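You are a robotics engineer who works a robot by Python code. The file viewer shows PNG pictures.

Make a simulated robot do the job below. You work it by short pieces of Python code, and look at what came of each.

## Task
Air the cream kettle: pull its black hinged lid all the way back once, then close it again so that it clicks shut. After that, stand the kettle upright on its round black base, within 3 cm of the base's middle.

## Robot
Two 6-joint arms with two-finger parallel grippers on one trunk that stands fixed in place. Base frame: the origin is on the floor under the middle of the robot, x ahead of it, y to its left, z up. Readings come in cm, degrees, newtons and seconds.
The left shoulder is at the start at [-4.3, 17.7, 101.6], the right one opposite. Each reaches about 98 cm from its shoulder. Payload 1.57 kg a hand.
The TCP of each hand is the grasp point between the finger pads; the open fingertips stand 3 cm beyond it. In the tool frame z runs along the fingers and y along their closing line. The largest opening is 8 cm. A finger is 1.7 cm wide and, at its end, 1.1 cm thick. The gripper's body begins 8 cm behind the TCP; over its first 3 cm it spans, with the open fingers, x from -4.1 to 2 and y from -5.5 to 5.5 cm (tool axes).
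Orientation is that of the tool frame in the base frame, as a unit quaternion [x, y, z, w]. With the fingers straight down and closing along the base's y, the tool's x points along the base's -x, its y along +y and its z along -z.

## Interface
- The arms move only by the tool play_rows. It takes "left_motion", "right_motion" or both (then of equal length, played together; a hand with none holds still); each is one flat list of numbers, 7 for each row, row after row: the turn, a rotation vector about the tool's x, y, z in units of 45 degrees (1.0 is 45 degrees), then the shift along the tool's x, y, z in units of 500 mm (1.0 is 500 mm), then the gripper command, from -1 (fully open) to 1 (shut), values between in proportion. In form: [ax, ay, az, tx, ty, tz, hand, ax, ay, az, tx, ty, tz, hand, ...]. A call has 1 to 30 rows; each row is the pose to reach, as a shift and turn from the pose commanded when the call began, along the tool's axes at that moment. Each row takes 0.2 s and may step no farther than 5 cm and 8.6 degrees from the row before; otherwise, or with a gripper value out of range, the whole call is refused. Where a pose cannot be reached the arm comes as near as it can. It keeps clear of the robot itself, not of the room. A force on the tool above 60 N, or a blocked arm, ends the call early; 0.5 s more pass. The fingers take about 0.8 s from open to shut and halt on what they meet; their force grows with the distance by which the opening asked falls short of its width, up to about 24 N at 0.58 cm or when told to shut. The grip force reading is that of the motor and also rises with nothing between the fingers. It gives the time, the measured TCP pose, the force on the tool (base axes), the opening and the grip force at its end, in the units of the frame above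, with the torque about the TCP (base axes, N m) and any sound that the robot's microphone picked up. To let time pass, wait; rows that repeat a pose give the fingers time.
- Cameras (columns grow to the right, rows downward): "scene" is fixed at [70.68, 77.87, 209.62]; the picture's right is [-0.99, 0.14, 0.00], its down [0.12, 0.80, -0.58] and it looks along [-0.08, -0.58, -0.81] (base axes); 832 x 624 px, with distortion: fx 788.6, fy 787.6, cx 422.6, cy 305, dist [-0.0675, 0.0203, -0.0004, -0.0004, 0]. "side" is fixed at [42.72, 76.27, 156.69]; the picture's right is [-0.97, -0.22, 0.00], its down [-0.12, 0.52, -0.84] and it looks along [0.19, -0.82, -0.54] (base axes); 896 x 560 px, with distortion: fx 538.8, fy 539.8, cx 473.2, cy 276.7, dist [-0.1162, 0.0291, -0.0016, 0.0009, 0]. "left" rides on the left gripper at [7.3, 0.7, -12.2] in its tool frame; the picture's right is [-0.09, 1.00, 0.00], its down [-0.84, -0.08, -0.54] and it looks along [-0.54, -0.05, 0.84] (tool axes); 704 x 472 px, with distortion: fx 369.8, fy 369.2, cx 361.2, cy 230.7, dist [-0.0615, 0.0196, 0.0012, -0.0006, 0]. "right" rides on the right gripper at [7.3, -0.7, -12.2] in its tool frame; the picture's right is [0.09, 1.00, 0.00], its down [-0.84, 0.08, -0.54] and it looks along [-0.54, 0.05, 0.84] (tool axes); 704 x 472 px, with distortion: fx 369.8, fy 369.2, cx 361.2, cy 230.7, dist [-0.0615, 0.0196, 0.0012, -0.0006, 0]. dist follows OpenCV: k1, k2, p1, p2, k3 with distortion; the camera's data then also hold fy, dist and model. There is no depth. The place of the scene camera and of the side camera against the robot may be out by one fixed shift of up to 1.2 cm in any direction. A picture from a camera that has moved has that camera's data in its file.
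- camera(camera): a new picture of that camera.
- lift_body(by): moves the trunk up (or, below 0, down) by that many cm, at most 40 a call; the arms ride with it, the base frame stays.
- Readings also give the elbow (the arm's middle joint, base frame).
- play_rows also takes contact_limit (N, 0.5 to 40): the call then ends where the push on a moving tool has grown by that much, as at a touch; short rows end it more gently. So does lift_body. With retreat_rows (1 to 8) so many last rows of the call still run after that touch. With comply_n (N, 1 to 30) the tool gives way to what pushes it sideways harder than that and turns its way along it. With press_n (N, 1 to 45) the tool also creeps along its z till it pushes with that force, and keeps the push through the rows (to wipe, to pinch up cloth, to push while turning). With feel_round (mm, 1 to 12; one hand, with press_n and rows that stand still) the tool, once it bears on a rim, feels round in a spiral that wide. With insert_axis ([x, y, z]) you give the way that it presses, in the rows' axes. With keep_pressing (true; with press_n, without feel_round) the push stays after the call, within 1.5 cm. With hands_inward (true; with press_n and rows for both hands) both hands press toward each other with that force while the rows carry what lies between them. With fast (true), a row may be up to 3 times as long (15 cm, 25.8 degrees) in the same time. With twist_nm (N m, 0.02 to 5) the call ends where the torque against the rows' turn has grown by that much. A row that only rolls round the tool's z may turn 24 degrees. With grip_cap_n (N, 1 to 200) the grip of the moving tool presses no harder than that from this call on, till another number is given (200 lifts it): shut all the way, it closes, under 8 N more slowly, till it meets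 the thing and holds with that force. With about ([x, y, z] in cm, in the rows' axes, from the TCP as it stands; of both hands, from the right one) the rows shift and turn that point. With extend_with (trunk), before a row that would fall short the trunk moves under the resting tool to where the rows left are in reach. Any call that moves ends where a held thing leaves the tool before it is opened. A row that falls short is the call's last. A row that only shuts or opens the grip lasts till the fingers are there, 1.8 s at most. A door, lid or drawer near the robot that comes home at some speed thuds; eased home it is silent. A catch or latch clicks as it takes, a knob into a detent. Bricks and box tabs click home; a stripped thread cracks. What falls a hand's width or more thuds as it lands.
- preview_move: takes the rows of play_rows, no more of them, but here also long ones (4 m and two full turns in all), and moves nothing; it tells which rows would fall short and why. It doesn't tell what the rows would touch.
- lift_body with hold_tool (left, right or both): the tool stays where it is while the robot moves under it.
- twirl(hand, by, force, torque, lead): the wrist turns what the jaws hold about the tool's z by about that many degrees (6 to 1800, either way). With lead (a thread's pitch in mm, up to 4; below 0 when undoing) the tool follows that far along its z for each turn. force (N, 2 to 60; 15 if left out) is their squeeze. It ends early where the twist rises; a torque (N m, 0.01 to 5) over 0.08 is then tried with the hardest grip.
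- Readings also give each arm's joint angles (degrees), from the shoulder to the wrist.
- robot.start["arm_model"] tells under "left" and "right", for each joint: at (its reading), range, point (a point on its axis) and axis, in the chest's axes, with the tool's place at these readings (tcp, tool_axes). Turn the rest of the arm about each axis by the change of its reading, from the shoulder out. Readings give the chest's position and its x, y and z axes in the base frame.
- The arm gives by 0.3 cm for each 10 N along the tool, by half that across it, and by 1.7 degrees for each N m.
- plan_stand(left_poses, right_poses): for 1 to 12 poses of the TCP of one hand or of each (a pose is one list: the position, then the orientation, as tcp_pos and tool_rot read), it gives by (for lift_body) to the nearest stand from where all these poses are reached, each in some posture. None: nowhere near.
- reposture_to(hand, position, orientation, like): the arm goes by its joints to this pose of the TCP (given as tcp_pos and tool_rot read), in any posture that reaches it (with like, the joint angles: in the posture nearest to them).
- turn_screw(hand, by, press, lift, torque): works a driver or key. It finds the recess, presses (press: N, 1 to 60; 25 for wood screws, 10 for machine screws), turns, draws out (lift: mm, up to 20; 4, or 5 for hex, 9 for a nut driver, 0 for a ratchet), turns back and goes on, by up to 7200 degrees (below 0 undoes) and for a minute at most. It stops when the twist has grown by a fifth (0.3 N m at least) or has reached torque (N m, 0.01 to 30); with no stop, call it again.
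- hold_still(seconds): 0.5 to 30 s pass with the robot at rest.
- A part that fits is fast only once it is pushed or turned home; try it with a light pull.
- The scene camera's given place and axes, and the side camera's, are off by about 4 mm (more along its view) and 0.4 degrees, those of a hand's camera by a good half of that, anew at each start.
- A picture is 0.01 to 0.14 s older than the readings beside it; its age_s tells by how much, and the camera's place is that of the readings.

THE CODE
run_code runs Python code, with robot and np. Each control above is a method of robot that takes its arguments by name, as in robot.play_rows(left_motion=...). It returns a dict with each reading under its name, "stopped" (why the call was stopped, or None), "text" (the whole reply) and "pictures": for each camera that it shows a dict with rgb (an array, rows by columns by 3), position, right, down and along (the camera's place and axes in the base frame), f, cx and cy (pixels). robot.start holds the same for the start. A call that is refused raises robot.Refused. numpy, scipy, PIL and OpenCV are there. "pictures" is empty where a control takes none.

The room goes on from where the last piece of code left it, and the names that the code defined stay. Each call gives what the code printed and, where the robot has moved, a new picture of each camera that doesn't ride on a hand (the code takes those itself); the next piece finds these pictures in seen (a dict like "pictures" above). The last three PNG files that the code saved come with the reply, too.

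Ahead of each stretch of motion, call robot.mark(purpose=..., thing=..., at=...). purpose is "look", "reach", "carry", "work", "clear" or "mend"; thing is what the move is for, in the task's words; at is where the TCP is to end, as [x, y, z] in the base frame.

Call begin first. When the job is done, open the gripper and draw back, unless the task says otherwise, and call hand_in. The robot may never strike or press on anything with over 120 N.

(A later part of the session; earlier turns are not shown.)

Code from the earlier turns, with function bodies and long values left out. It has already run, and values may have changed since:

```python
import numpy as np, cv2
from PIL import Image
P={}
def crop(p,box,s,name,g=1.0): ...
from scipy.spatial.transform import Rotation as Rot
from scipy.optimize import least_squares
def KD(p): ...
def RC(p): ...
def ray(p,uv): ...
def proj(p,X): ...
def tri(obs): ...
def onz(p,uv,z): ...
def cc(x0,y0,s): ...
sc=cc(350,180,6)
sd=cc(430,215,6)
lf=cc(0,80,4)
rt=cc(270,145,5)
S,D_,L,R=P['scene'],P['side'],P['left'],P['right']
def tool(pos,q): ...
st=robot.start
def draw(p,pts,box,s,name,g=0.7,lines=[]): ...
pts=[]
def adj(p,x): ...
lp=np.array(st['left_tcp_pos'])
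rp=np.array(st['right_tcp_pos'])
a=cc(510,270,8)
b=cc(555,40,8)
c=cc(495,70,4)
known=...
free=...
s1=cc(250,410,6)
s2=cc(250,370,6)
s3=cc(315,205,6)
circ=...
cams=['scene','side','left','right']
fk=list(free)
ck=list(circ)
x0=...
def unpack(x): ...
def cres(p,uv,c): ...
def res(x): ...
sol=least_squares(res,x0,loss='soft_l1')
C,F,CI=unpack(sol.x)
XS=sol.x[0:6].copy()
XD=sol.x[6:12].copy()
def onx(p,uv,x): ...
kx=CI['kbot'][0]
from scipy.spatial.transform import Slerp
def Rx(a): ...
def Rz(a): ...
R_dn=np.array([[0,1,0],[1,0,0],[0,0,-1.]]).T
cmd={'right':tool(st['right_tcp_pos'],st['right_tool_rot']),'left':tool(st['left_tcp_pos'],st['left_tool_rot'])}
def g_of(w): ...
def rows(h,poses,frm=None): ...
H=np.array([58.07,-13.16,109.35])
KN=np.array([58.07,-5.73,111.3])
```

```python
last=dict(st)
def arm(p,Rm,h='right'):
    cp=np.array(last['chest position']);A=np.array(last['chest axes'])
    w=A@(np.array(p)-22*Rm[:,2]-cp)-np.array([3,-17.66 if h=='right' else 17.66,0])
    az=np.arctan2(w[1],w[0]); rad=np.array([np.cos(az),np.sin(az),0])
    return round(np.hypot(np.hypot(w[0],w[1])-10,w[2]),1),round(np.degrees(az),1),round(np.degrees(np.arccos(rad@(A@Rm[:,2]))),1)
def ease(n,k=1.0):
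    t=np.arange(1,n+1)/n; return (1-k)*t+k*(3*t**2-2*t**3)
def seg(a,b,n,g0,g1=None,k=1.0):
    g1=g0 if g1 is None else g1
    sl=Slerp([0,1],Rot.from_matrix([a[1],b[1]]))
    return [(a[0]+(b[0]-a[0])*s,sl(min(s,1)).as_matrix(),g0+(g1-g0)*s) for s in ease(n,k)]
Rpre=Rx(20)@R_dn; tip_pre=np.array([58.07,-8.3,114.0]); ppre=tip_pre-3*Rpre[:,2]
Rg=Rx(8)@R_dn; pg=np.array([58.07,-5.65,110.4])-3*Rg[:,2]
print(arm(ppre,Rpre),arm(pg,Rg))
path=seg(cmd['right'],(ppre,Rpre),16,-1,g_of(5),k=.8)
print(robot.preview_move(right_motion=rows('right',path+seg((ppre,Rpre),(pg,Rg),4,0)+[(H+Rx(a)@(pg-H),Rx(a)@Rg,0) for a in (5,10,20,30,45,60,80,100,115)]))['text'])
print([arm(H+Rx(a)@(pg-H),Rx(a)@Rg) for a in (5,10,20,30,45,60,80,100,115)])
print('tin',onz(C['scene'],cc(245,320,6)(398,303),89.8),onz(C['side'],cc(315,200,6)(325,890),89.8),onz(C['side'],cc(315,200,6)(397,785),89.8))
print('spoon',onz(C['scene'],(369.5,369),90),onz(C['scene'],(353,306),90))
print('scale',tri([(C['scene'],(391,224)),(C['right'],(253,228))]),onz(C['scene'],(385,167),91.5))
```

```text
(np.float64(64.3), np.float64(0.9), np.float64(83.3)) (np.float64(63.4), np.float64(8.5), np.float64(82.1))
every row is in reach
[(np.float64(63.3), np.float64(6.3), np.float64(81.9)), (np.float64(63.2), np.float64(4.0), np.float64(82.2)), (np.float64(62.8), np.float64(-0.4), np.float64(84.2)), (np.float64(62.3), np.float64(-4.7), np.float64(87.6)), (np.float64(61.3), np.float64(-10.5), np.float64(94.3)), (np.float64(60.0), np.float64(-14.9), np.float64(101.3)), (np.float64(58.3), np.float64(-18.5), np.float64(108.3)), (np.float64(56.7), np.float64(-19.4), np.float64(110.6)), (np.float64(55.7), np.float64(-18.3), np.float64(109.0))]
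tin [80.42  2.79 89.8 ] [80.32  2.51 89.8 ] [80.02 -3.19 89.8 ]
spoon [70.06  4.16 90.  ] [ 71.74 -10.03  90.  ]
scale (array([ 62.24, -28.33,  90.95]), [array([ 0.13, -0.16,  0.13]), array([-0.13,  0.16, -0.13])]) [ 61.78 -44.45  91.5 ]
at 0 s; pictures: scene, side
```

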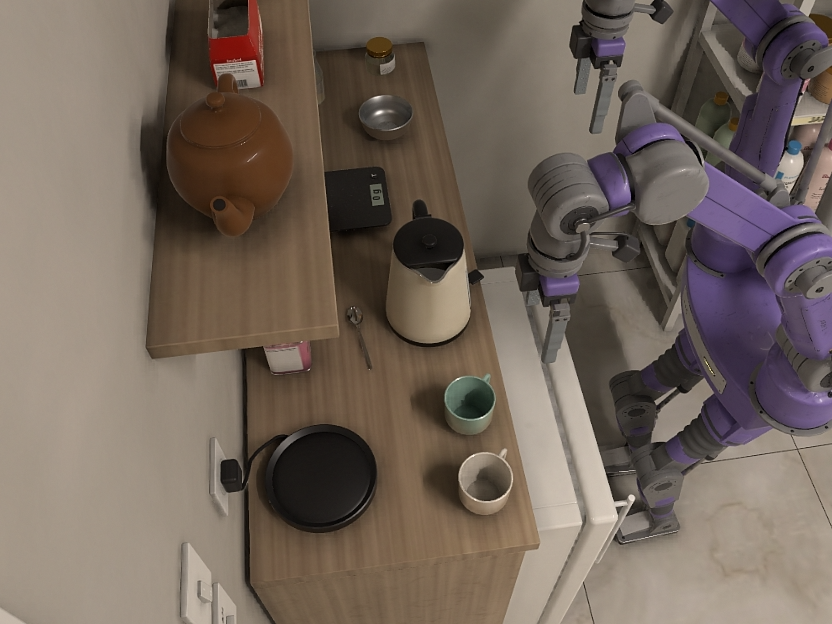

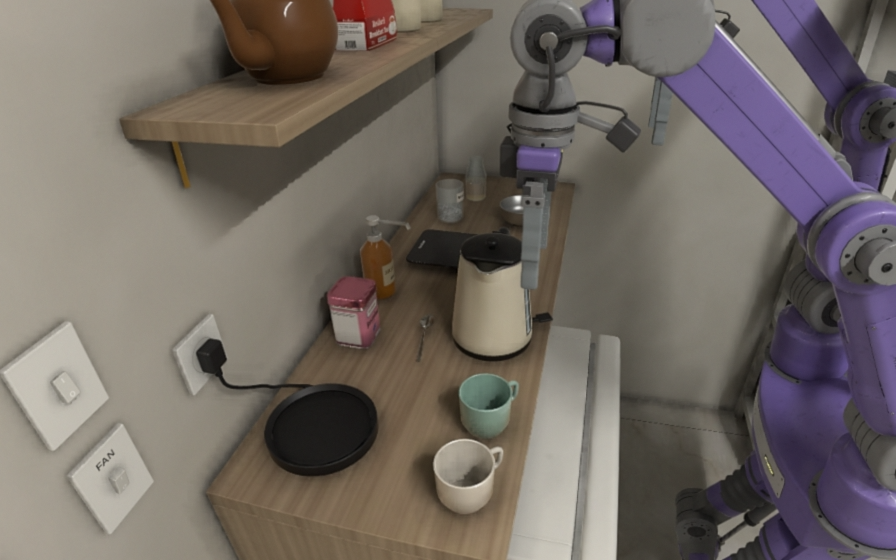

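```python
def play(poses,h='right',show=True,**kw):
    global last
    r=robot.play_rows(**{h+'_motion':rows(h,poses)},**kw)
    last=r
    cmd[h]=(np.array(poses[-1][0]),poses[-1][1]) if not r['stopped'] else tool(r[h+'_tcp_pos'],r[h+'_tool_rot'])
    if show: print(r['text'])
    return r
XR=sol.x[18:24].copy()
def cam(c):
    p=robot.camera(camera=c)['pictures'][c]
    if c=='scene': return adj(p,XS)
    if c=='side': return adj(p,XD)
    if c=='left': return adj(p,sol.x[12:18])
    return p
robot.mark(purpose='reach',thing="knob of the kettle's black hinged lid",at=[float(v) for v in pg])
r=play(path)
print(cmd['right'][0])
R1=cam('right');L1=cam('left')
def circle(c,n=60): return [[c[0]+c[3]*np.cos(t),c[1]+c[3]*np.sin(t),c[2]] for t in np.linspace(0,2*np.pi,n)]
p0,R0=tool(r['right_tcp_pos'],r['right_tool_rot']);w=r['right_finger_gap']/2
tips=[p0+R0@np.array([x,y,3]) for x in (-.85,.85) for y in (-w,w)]
draw(R1,[F['knob'],F['h+'],F['h-'],F['spout']]+tips,(200,0,520,340),3,'c1.png',0.6,[circle(CI['lid'])])
crop(L1,(0,80,240,340),4,'c2.png',0.6)
```

```text
t: 3.9
left_tcp_pos: [47.65, 22.69, 127.84]
left_tool_rot: [0.0, 1.0, 0.0, 0.0]
left_ft_force: [-0.2, 0.3, -0.2]
left_ft_torque: [-0.02, -0.01, 0.0]
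left_finger_gap: 8.0
left_grip_force: 0.0
left_joint angles: [6.2, 24.2, 0.0, 44.0, 0.7, 83.2, -6.2]
left_elbow: [13.26, 19.08, 130.98]
right_tcp_pos: [58.03, -9.3, 116.89]
right_tool_rot: [0.695, 0.698, 0.124, -0.123]
right_ft_force: [0.5, 0.6, -0.2]
right_ft_torque: [0.01, 0.02, 0.02]
right_finger_gap: 5.0
right_grip_force: 0.0
right_joint angles: [-0.9, 35.4, 0.0, 61.5, 20.1, 83.3, 88.2]
right_elbow: [18.88, -17.53, 127.0]
right joints allow a turn about the tool's z of: [80.0, -260.0]
trunk travel left (down, up): [-29.6, 3.2]
chest position: [-7.27, -0.08, 101.92]
chest axes: [[0.9929, 0.0, -0.1192], [0.0, 1.0, 0.0], [0.1192, 0.0, 0.9929]]
[ 58.07  -9.33 116.82]
at 4 s; pictures: scene, side, c1.png, c2.png
```

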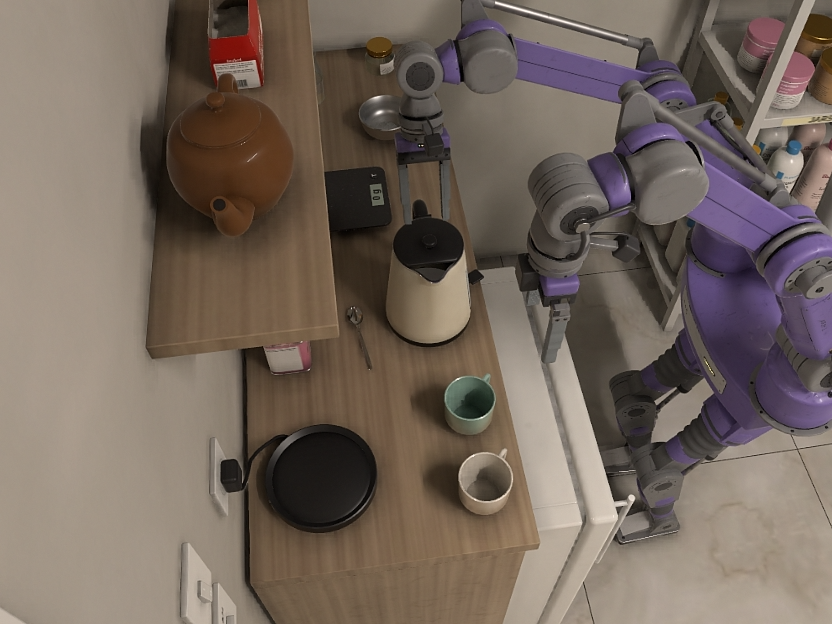

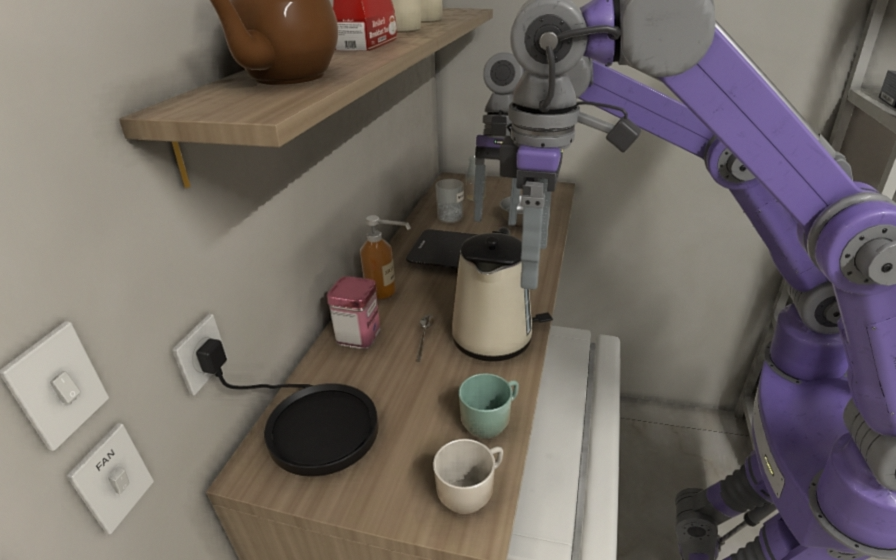

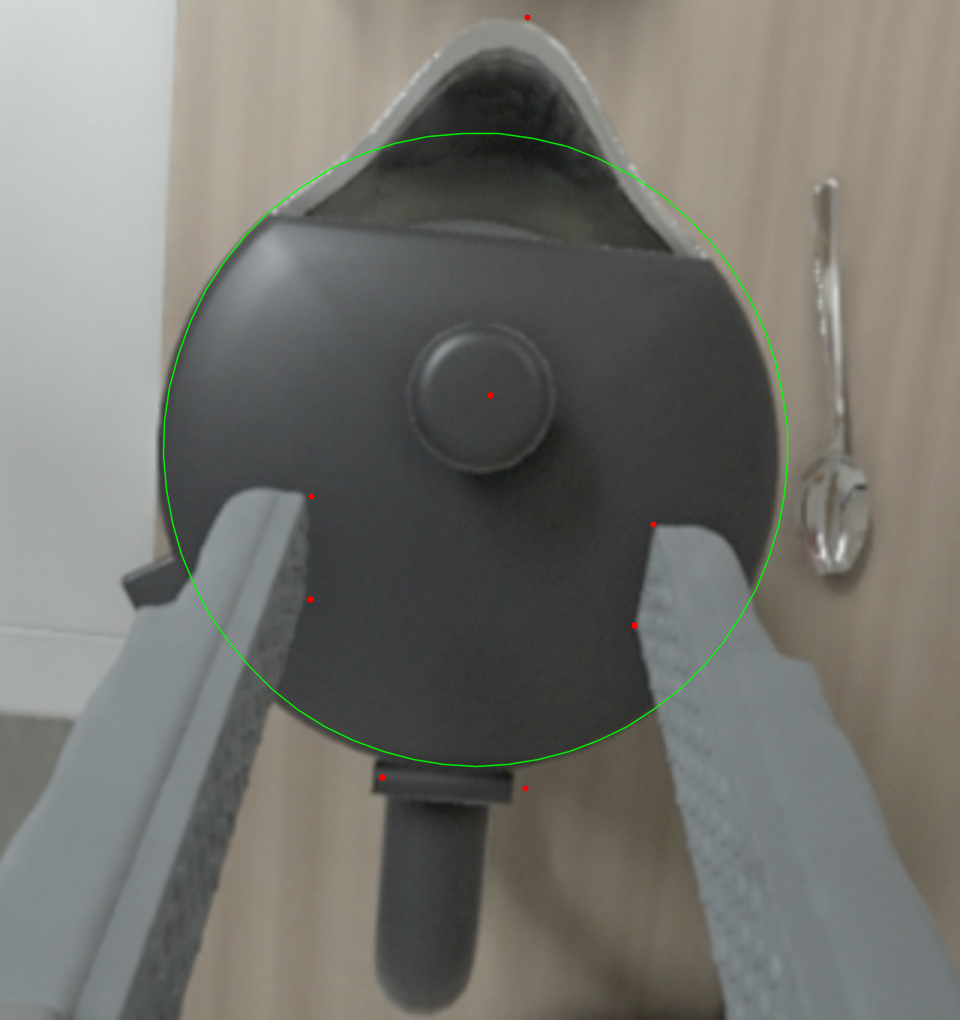

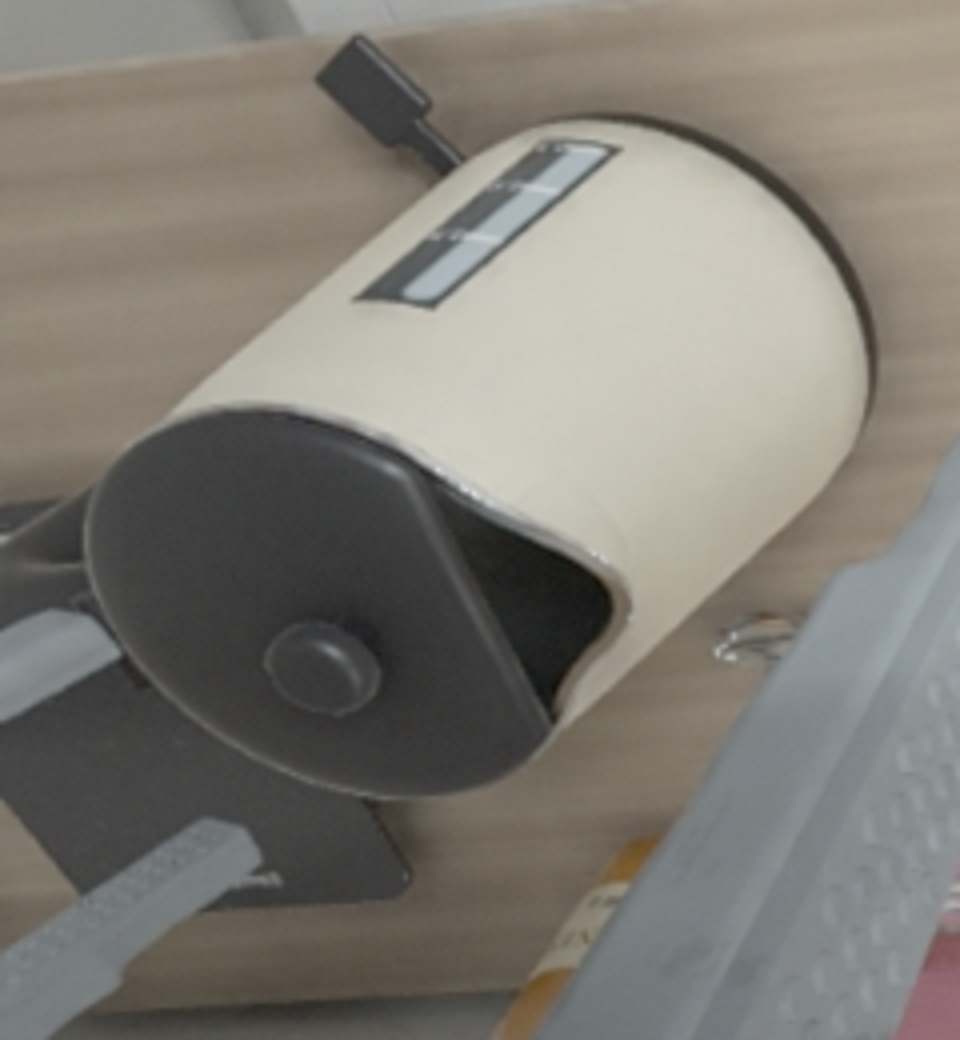

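```python
r1=cc(200,0,3)
print('knob',onz(R1,r1(481,397),111.4),tri([(R1,r1(481,397)),(C['left'],lf(322,667)),(C['right'],rt(602,793)),(C['side'],sd(372,160))]))
print('dia',np.linalg.norm(onz(R1,r1(407,397),111.4)-onz(R1,r1(556,397),111.4)))
print('hinge',onz(R1,r1(374,779),109.35),onz(R1,r1(513,788),109.35))
print('hinge edges',onz(R1,r1(444,770),109.35),onz(R1,r1(444,798),109.35))
print('hinge tri',tri([(R1,r1(444,784)),(C['right'],rt(314,712))]))
print('chord',onz(R1,r1(270,216),109.4),onz(R1,r1(712,260),109.4))
print('handle',onz(R1,r1(384,850),107.5),onz(R1,r1(486,857),107.5),onz(R1,r1(422,1014),105))
print('stem foot',tri([(C['scene'],sc(475,393)),(C['side'],sd(374,196)),(C['right'],rt(599,762))]))
def ony(p,uv,y):
    o,d=ray(p,uv); return o+d*(y-o[1])/d[1]
print(ony(C['side'],sd(374,208),-5.1),ony(C['side'],sd(372,153),-5.75))
S1=cam('scene');D1=cam('side')
draw(L1,tips+[F['knob']],(0,200,120,310),8,'c1.png',0.6)
draw(D1,tips+[F['knob']],(455,195,535,280),10,'c2.png',0.6)
```

```text
knob [ 57.93  -5.75 111.4 ] (array([ 58.07,  -5.72, 111.55]), [array([-0.14, -0.04, -0.01]), array([-0.  ,  0.03, -0.03]), array([ 0.08, -0.02,  0.07]), array([ 0.07,  0.03, -0.04])])
dia 2.5138547445043087
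hinge [ 56.5  -13.25 109.35] [ 59.3  -13.22 109.35]
hinge edges [ 57.88 -12.95 109.35] [ 57.93 -13.54 109.35]
hinge tri (array([ 57.9 , -13.16, 109.58]), [array([ 0.  , -0.01,  0.  ]), array([-0.  ,  0.01, -0.  ])])
chord [ 53.91  -2.81 109.4 ] [ 61.99  -2.81 109.4 ]
handle [ 56.75 -15.45 107.5 ] [ 59.01 -15.44 107.5 ] [ 57.94 -20.77 105.  ]
stem foot (array([ 58.12,  -5.72, 110.39]), [array([-0.01, -0.01,  0.01]), array([-0.06,  0.03, -0.07]), array([ 0.07, -0.02,  0.06])])
[ 57.94  -5.1  110.25] [ 58.16  -5.75 111.7 ]
at 4 s; pictures: c1.png, c2.png
```

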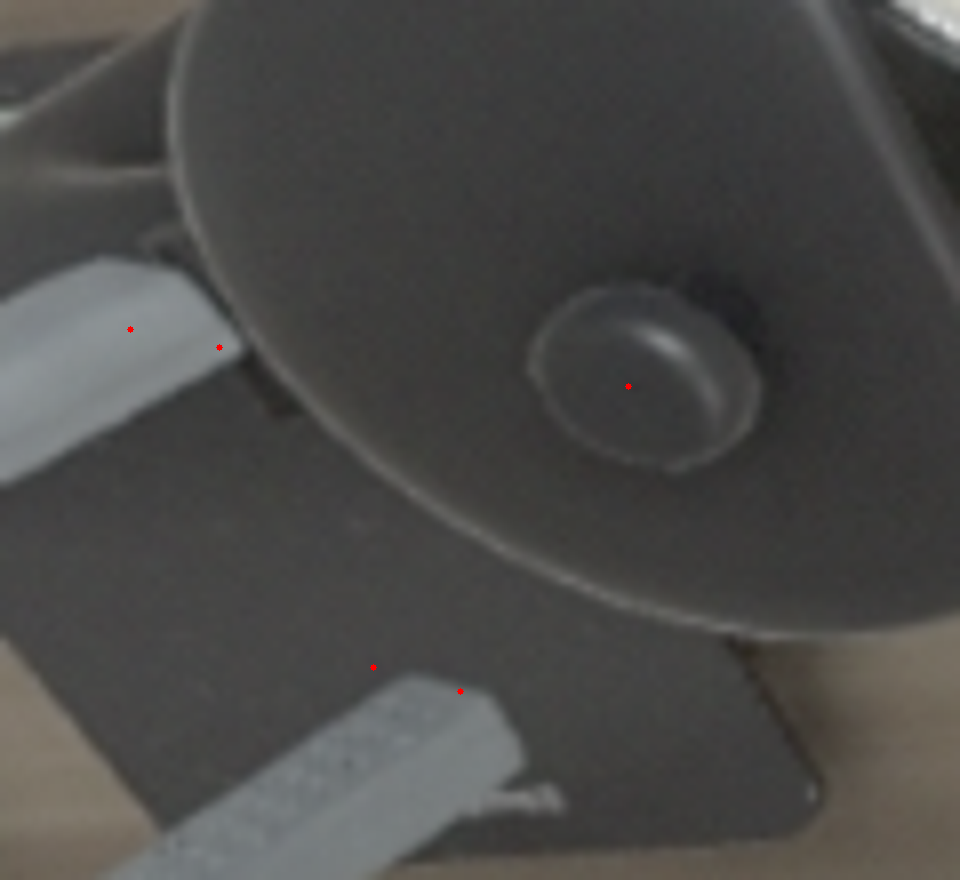

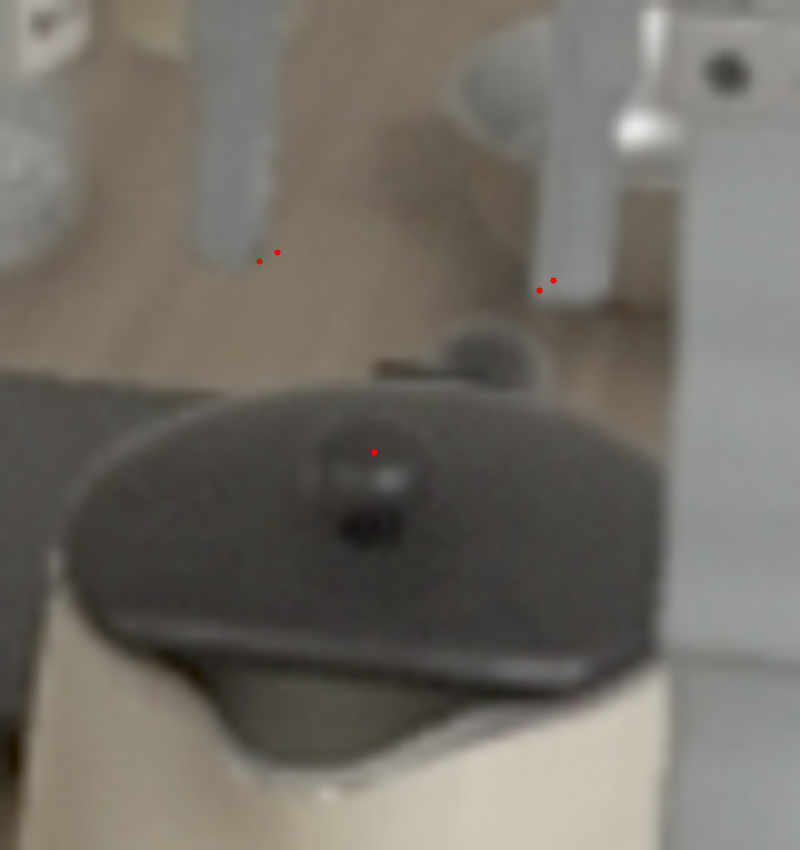

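```python
H=np.array([57.98,-13.2,109.55])
Rg=Rx(6)@R_dn; pg=np.array([57.99,-5.68,110.62])-3*Rg[:,2]
robot.mark(purpose='reach',thing="knob of the kettle's black hinged lid",at=[float(v) for v in pg])
r=play(seg(cmd['right'],(pg,Rg),8,g_of(5),g_of(3.8),k=.7),contact_limit=3)
print(pg,r['stopped'])
R2=cam('right')
crop(R2,(200,0,520,340),3,'c1.png',0.6)
crop(cam('side'),(455,195,535,280),10,'c2.png',0.6)
```

```text
t: 6.5
left_tcp_pos: [47.64, 22.69, 127.84]
left_tool_rot: [0.0, 1.0, 0.0, 0.0]
left_ft_force: [0.2, 0.0, -0.3]
left_ft_torque: [0.02, -0.01, 0.0]
left_finger_gap: 8.0
left_grip_force: 0.0
left_joint angles: [6.2, 24.2, 0.0, 44.0, 0.7, 83.2, -6.2]
left_elbow: [13.26, 19.08, 130.98]
right_tcp_pos: [57.98, -6.01, 113.55]
right_tool_rot: [0.707, 0.705, 0.038, -0.038]
right_ft_force: [0.4, 0.4, 0.1]
right_ft_torque: [-0.02, -0.02, 0.01]
right_finger_gap: 3.71
right_grip_force: 0.1
right_joint angles: [-9.3, 35.1, 0.0, 65.7, 4.9, 82.3, 98.7]
right_elbow: [18.41, -14.59, 126.96]
right joints allow a turn about the tool's z of: [70.0, -270.0]
trunk travel left (down, up): [-29.6, 3.2]
chest position: [-7.28, -0.09, 101.91]
chest axes: [[0.9929, 0.0, -0.1191], [0.0, 1.0, 0.0001], [0.1191, -0.0001, 0.9929]]
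[ 57.99  -5.99 113.6 ] None
at 7 s; pictures: scene, side, c1.png, c2.png
```

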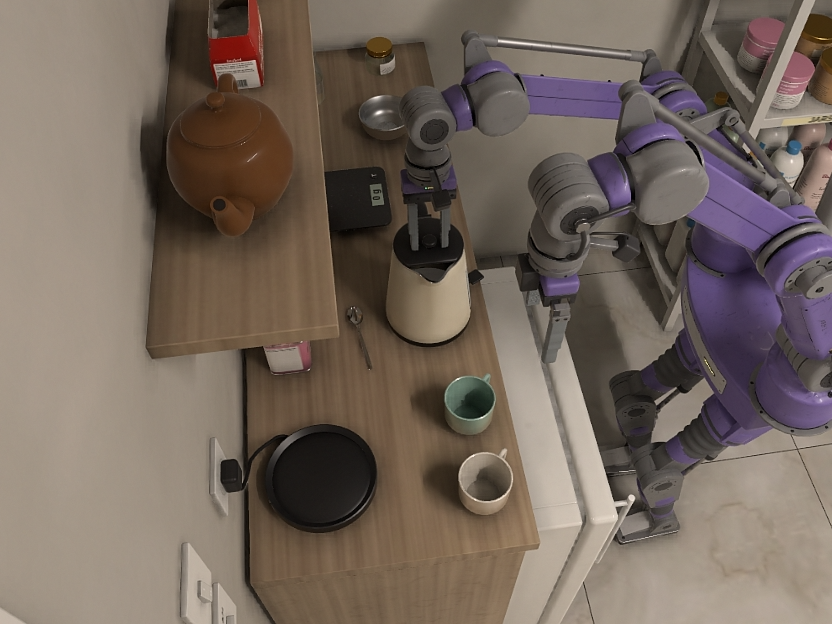

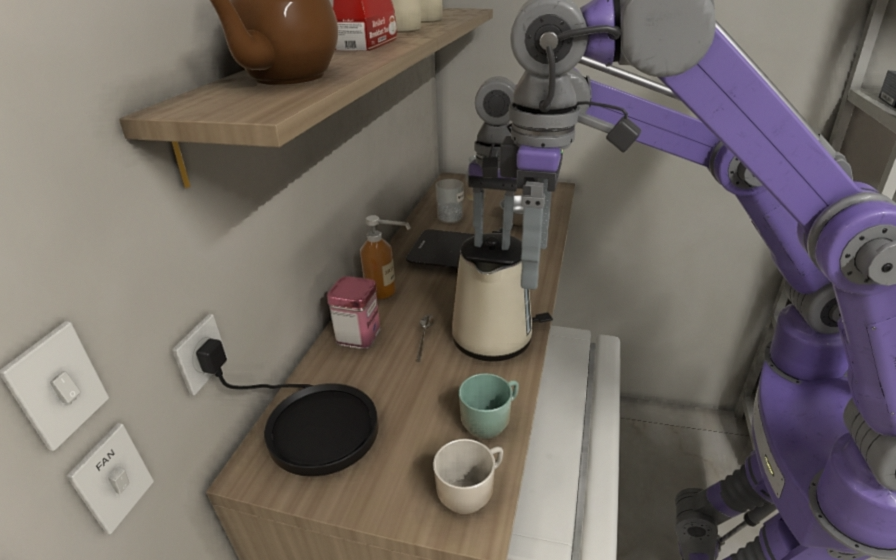

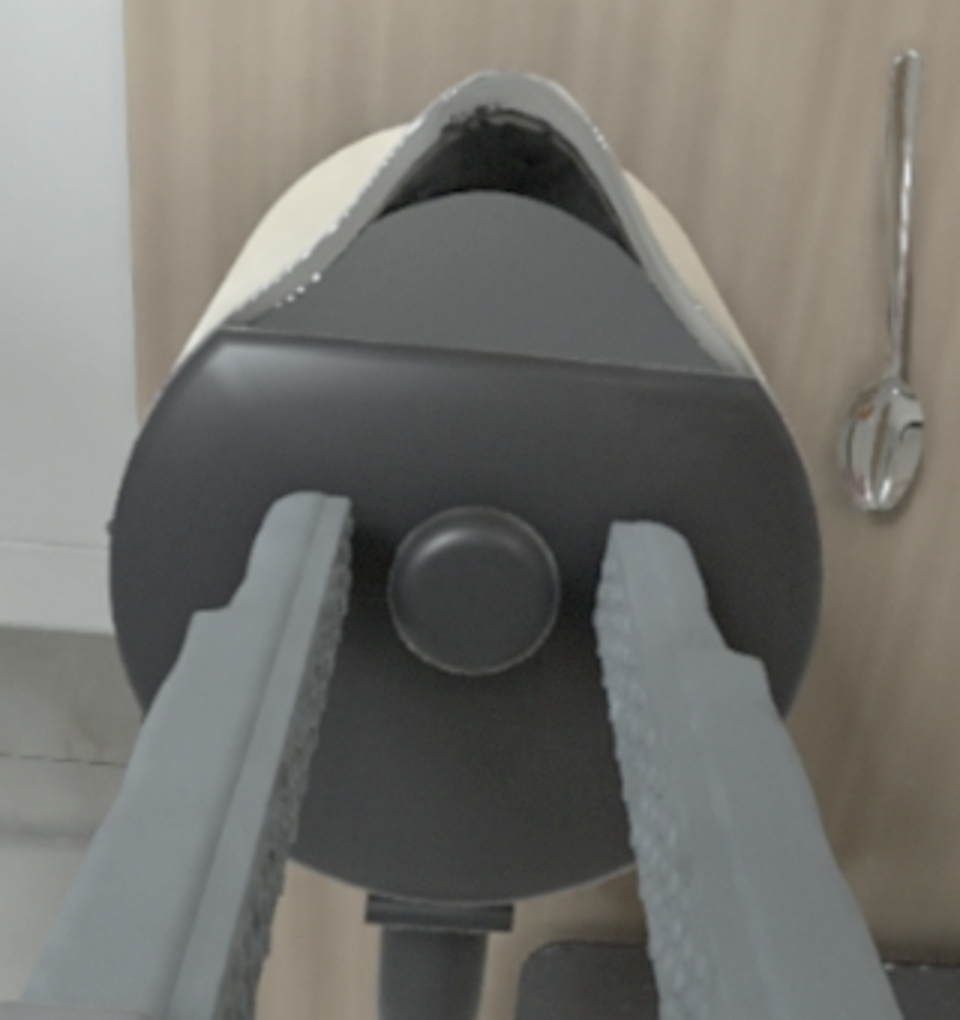

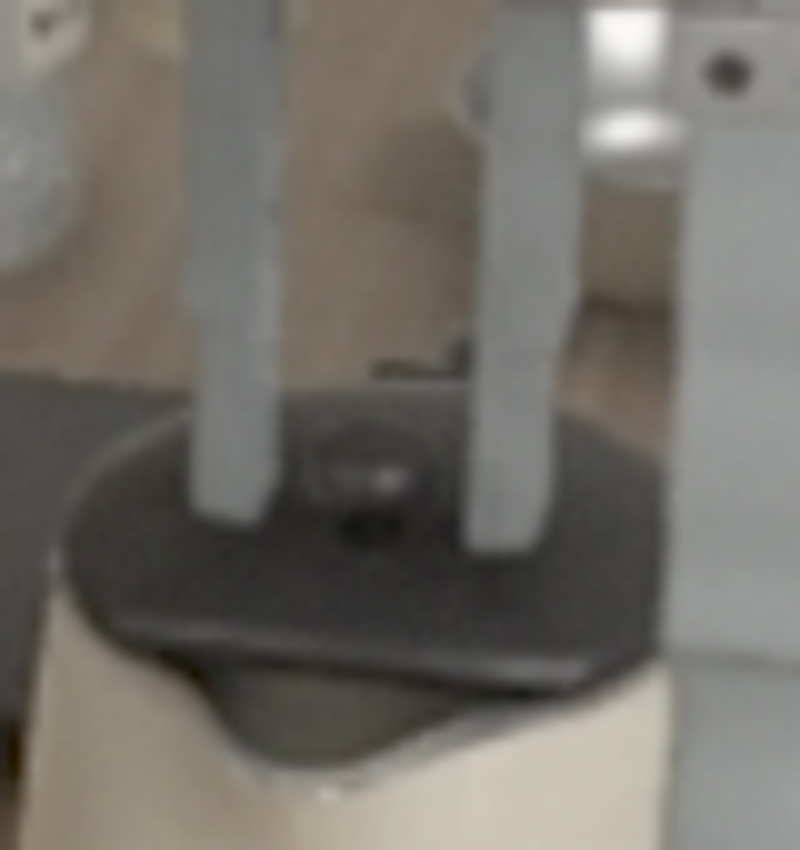

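```python
def brief(r,h='right'):
    for l in r['text'].split('\n'):
        if not l.startswith(('left_' if h=='right' else 'right_','chest','trunk','right joints')): print(l)
    print('stopped:',r['stopped'])
def lidpose(a,g=1): return (H+Rx(a)@(pg-H),Rx(a)@Rg,g)
r=play([(pg,Rg,1)],show=False);brief(r)
if 2.0<r['right_finger_gap']<2.8:
    R3=cam('right')
    robot.mark(purpose='work',thing="kettle's black hinged lid: pull it all the way back",at=[float(v) for v in lidpose(100)[0]])
    r=play([lidpose(a) for a in (1.5,3.5,6,9,12,15,18,21,24)],show=False,contact_limit=14);brief(r)
R4=cam('right')
crop(R4,(150,0,570,400),2,'c1.png',0.6)
crop(cam('side'),(430,195,570,375),5,'c2.png',0.6)
crop(cam('left'),(0,80,240,340),4,'c3.png',0.6)
```

```text
t: 7.3
right_tcp_pos: [57.95, -5.99, 113.55]
right_tool_rot: [0.707, 0.705, 0.037, -0.037]
right_ft_force: [-1.8, -0.4, 0.1]
right_mean force: [-0.7, -0.23, -0.12]
right_ft_torque: [-0.07, -0.13, -0.03]
right_finger_gap: 2.31
right_grip_force: 24.1
right_joint angles: [-9.3, 35.1, 0.0, 65.7, 4.9, 82.3, 98.7]
right_elbow: [18.41, -14.59, 126.96]
stopped: None
t: 9.5
right_tcp_pos: [57.99, -8.23, 116.21]
right_tool_rot: [0.681, 0.685, 0.182, -0.184]
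right_ft_force: [-2.3, -0.7, -0.6]
right_ft_torque: [-0.05, 0.18, 0.05]
right_finger_gap: 2.31
right_grip_force: 24.3
right_joint angles: [1.5, 33.0, 0.0, 67.5, 30.2, 85.0, 85.1]
right_elbow: [17.72, -17.93, 127.97]
stopped: None
at 9 s; pictures: scene, side, c1.png, c2.png, c3.png
```

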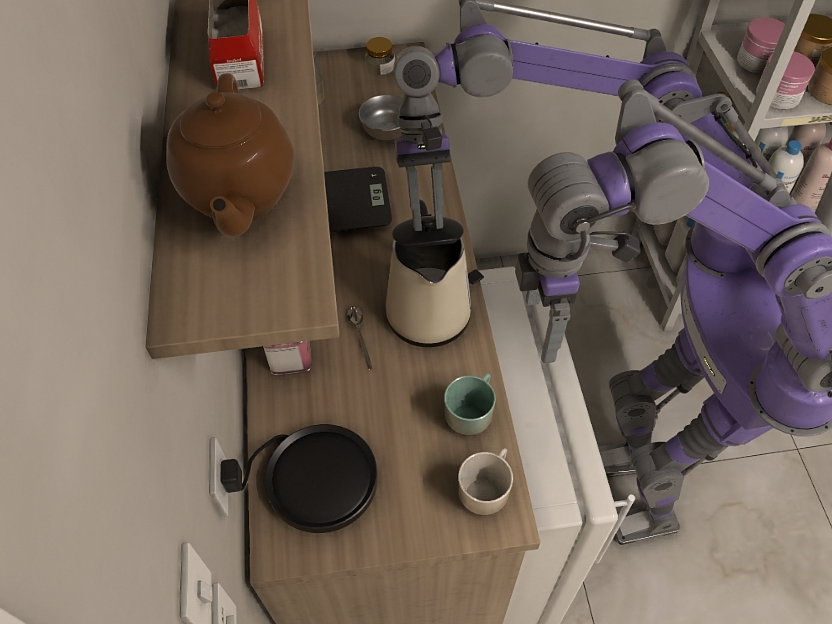

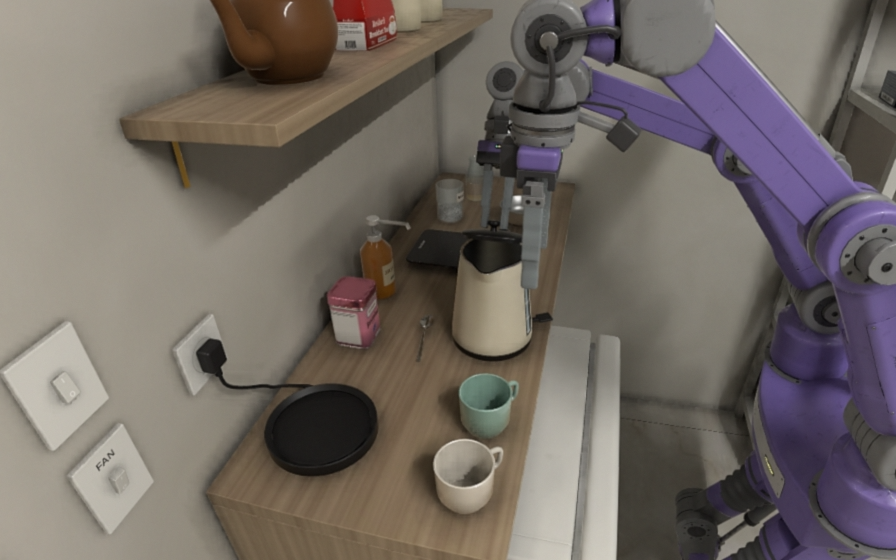

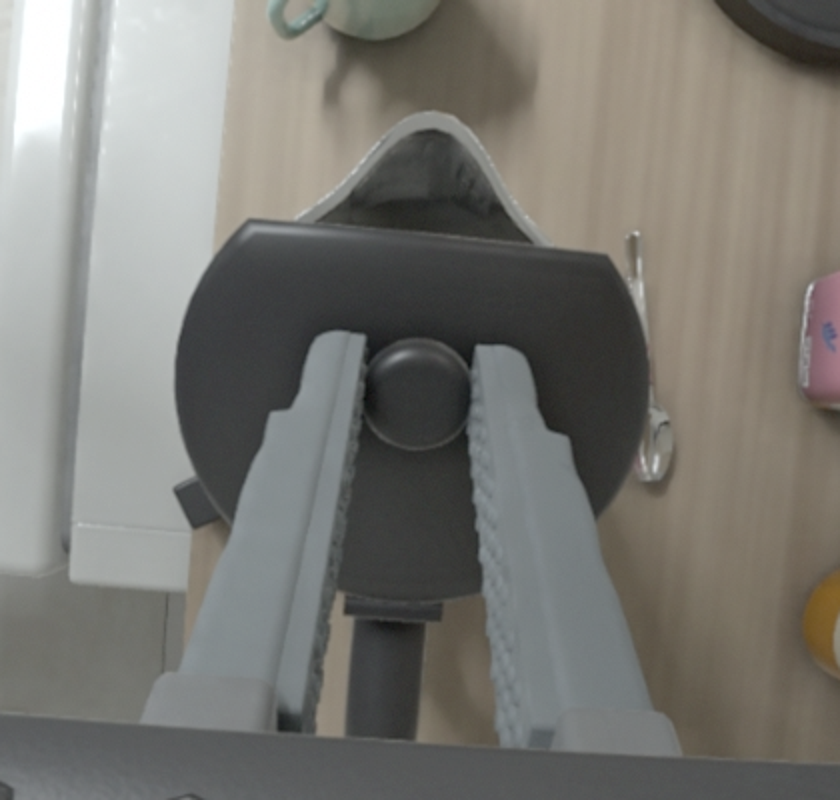

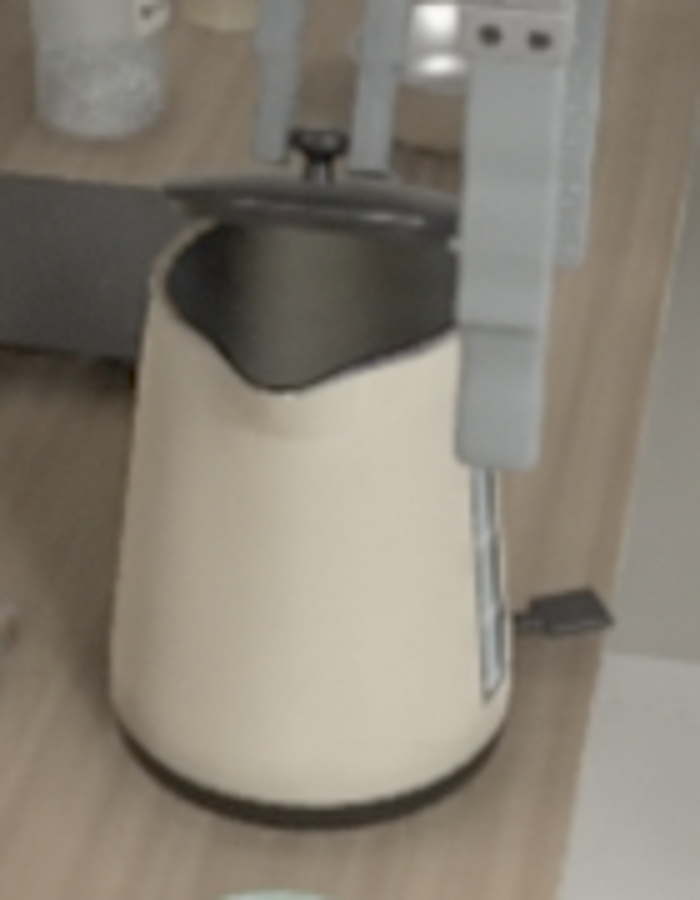

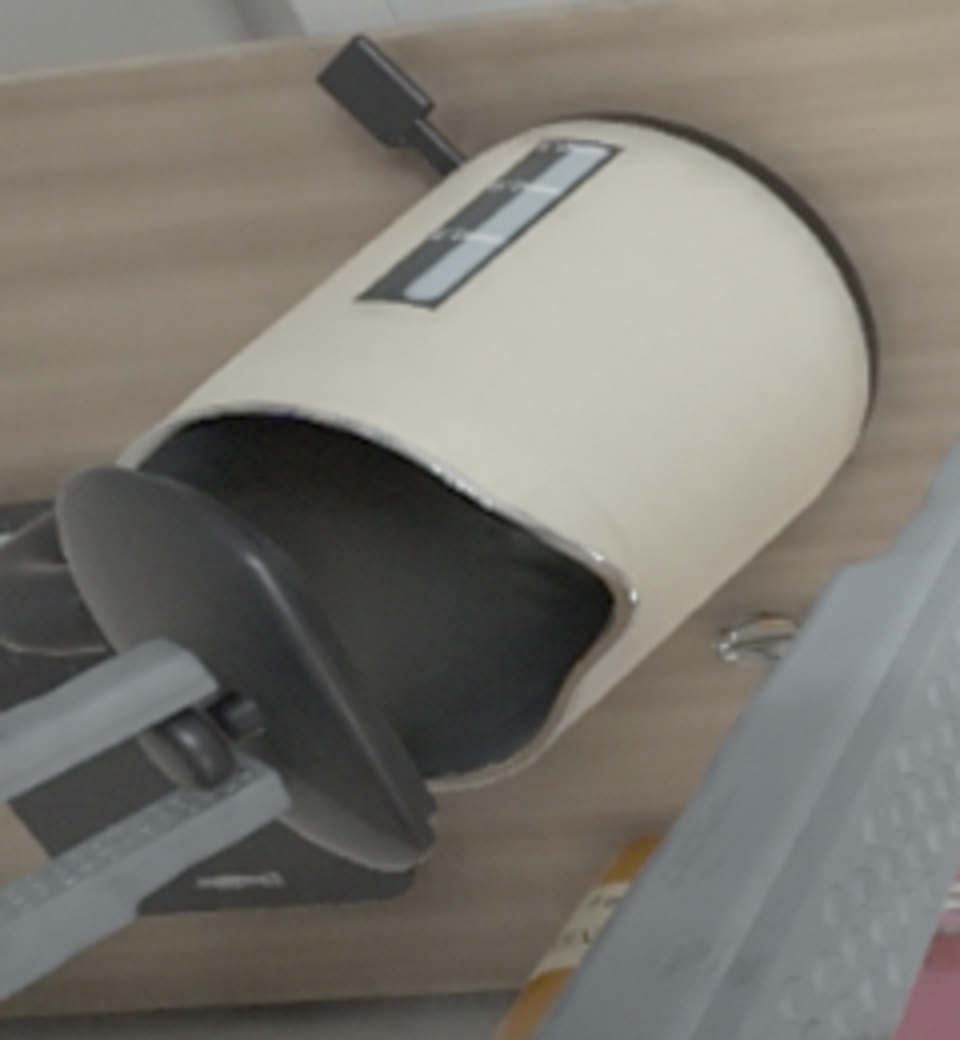

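```python
pg[0]=57.93
r=play([lidpose(a) for a in (28,34,41,48,55,62,68,73,77,80)],show=False,contact_limit=3.5);brief(r)
def ang(r):
    z=Rot.from_quat(r['right_tool_rot']).as_matrix()[:,2]; return np.degrees(np.arctan2(z[1],-z[2]))-6
def track(a,b,pts,w=9):
    g=lambda p:cv2.cvtColor(p['rgb'],cv2.COLOR_RGB2GRAY)
    p=np.array(pts,np.float32).reshape(-1,1,2)
    q,s,e=cv2.calcOpticalFlowPyrLK(g(a),g(b),p,None,winSize=(2*w+1,2*w+1),maxLevel=1)
    return (q-p)[:,0]
def look():
    global Rn,Ln
    Rn=cam('right');Ln=cam('left')
    print('angle',ang(last),'kettle shift px (spout, lever, gauge)',track(L1,Ln,[lf(628,600),lf(368,93),lf(420,295)]).tolist())
    print('lid in hand px',track(R3,Rn,[(275,111),(453,127),(358,175)]).tolist())
    crop(Rn,(150,0,570,400),2,'c1.png',0.6)
    crop(cam('side'),(430,165,570,375),4,'c2.png',0.6)
    crop(Ln,(0,80,240,340),4,'c3.png',0.6)
look()
```

```text
t: 10.8
right_tcp_pos: [58.08, -9.31, 116.86]
right_tool_rot: [0.667, 0.669, 0.232, -0.232]
right_ft_force: [1.4, 1.1, -0.5]
right_ft_torque: [0.05, -0.09, -0.02]
right_finger_gap: 2.31
right_grip_force: 24.4
right_joint angles: [5.0, 32.5, 0.0, 70.1, 38.6, 87.8, 81.7]
right_elbow: [17.47, -19.13, 128.18]
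stopped in row 3 (right hand): the force on the tool changed by as much as was asked; the commanded pose now lies on the row's line, as far along as the tool got
stopped: stopped in row 3 (right hand): the force on the tool changed by as much as was asked; the commanded pose now lies on the row's line, as far along as the tool got
angle 32.30470853679004 kettle shift px (spout, lever, gauge) [[0.18963623046875, -0.2605133056640625], [0.26795196533203125, -0.06851959228515625], [0.38097381591796875, -0.21490478515625]]
lid in hand px [[32.090728759765625, -24.717140197753906], [0.930145263671875, 2.140289306640625], [-0.72882080078125, -1.9594573974609375]]
at 11 s; pictures: scene, side, c1.png, c2.png, c3.png
```

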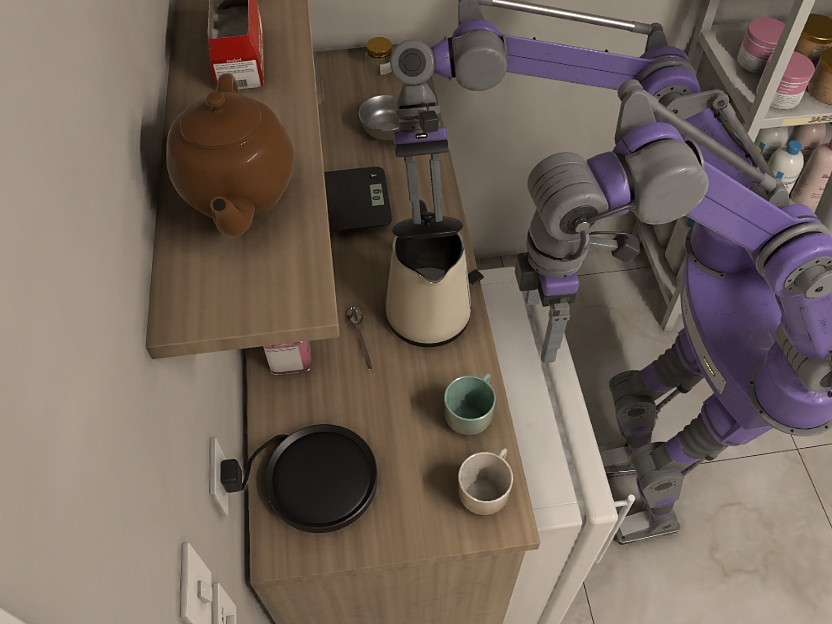

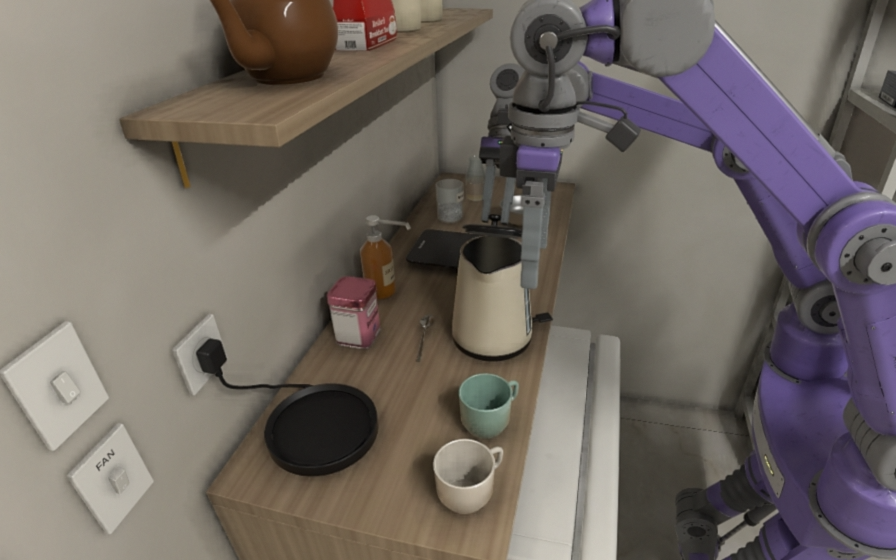

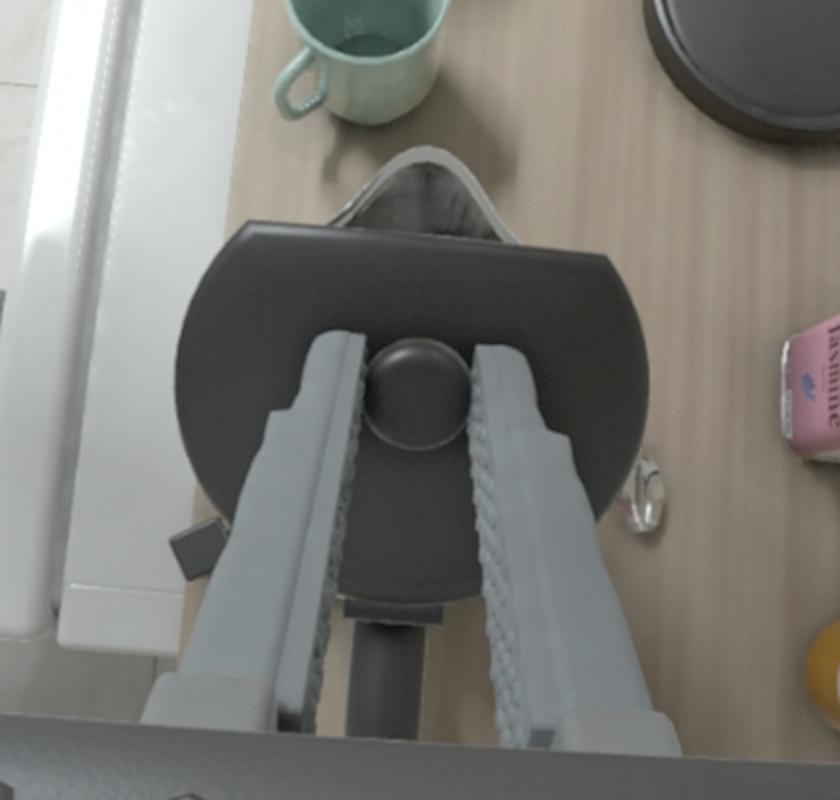

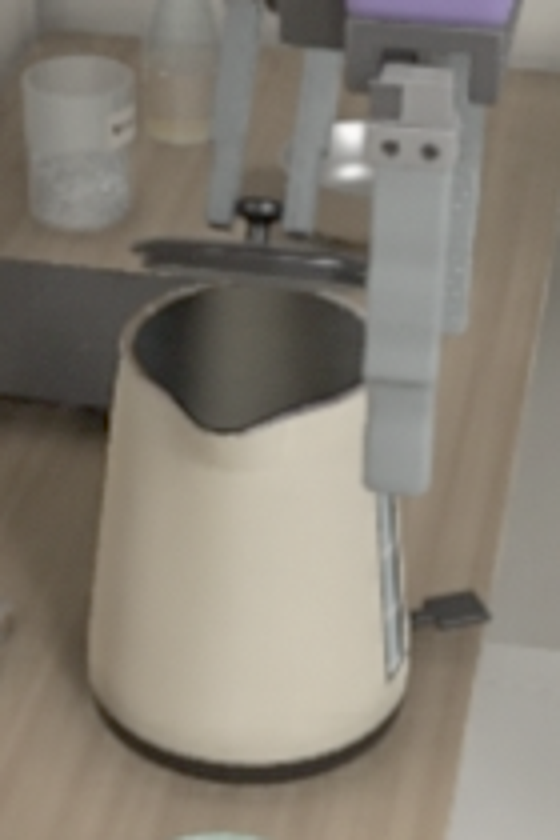

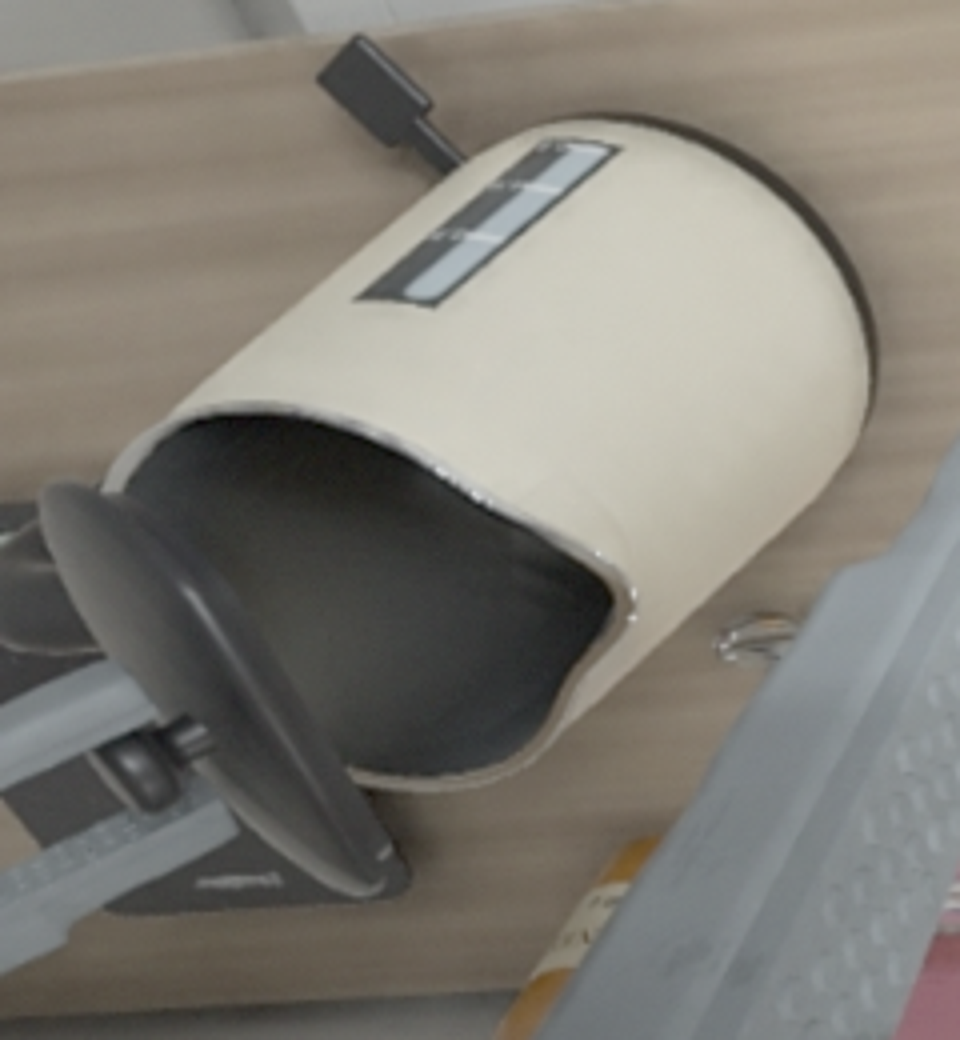

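```python
print(lidpose(32.3)[0])
cmd['right']=lidpose(32.3)[:2]
r=play([lidpose(a) for a in (36,42,49,56,63,69,75,79,82)],show=False,contact_limit=8);brief(r)
print(cmd['right'][0])
look()
```

```text
[ 57.93  -9.27 116.83]
t: 14.4
right_tcp_pos: [57.92, -16.13, 117.2]
right_tool_rot: [0.51, 0.511, 0.49, -0.489]
right_ft_force: [0.2, 0.3, 0.3]
right_ft_torque: [0.02, 0.07, 0.05]
right_finger_gap: 2.31
right_grip_force: 24.4
right_joint angles: [18.9, 39.4, 0.0, 94.9, 87.6, 108.7, 82.3]
right_elbow: [19.28, -24.46, 125.51]
stopped: None
[ 57.93 -16.21 117.25]
angle 81.59393331532131 kettle shift px (spout, lever, gauge) [[-0.5442657470703125, -0.04107666015625], [-0.1566619873046875, 0.022003173828125], [-0.1953277587890625, -0.0313262939453125]]
lid in hand px [[46.0220947265625, -34.468475341796875], [0.04693603515625, 0.6155624389648438], [-0.91314697265625, -5.334320068359375]]
at 14 s; pictures: scene, side, c1.png, c2.png, c3.png
```

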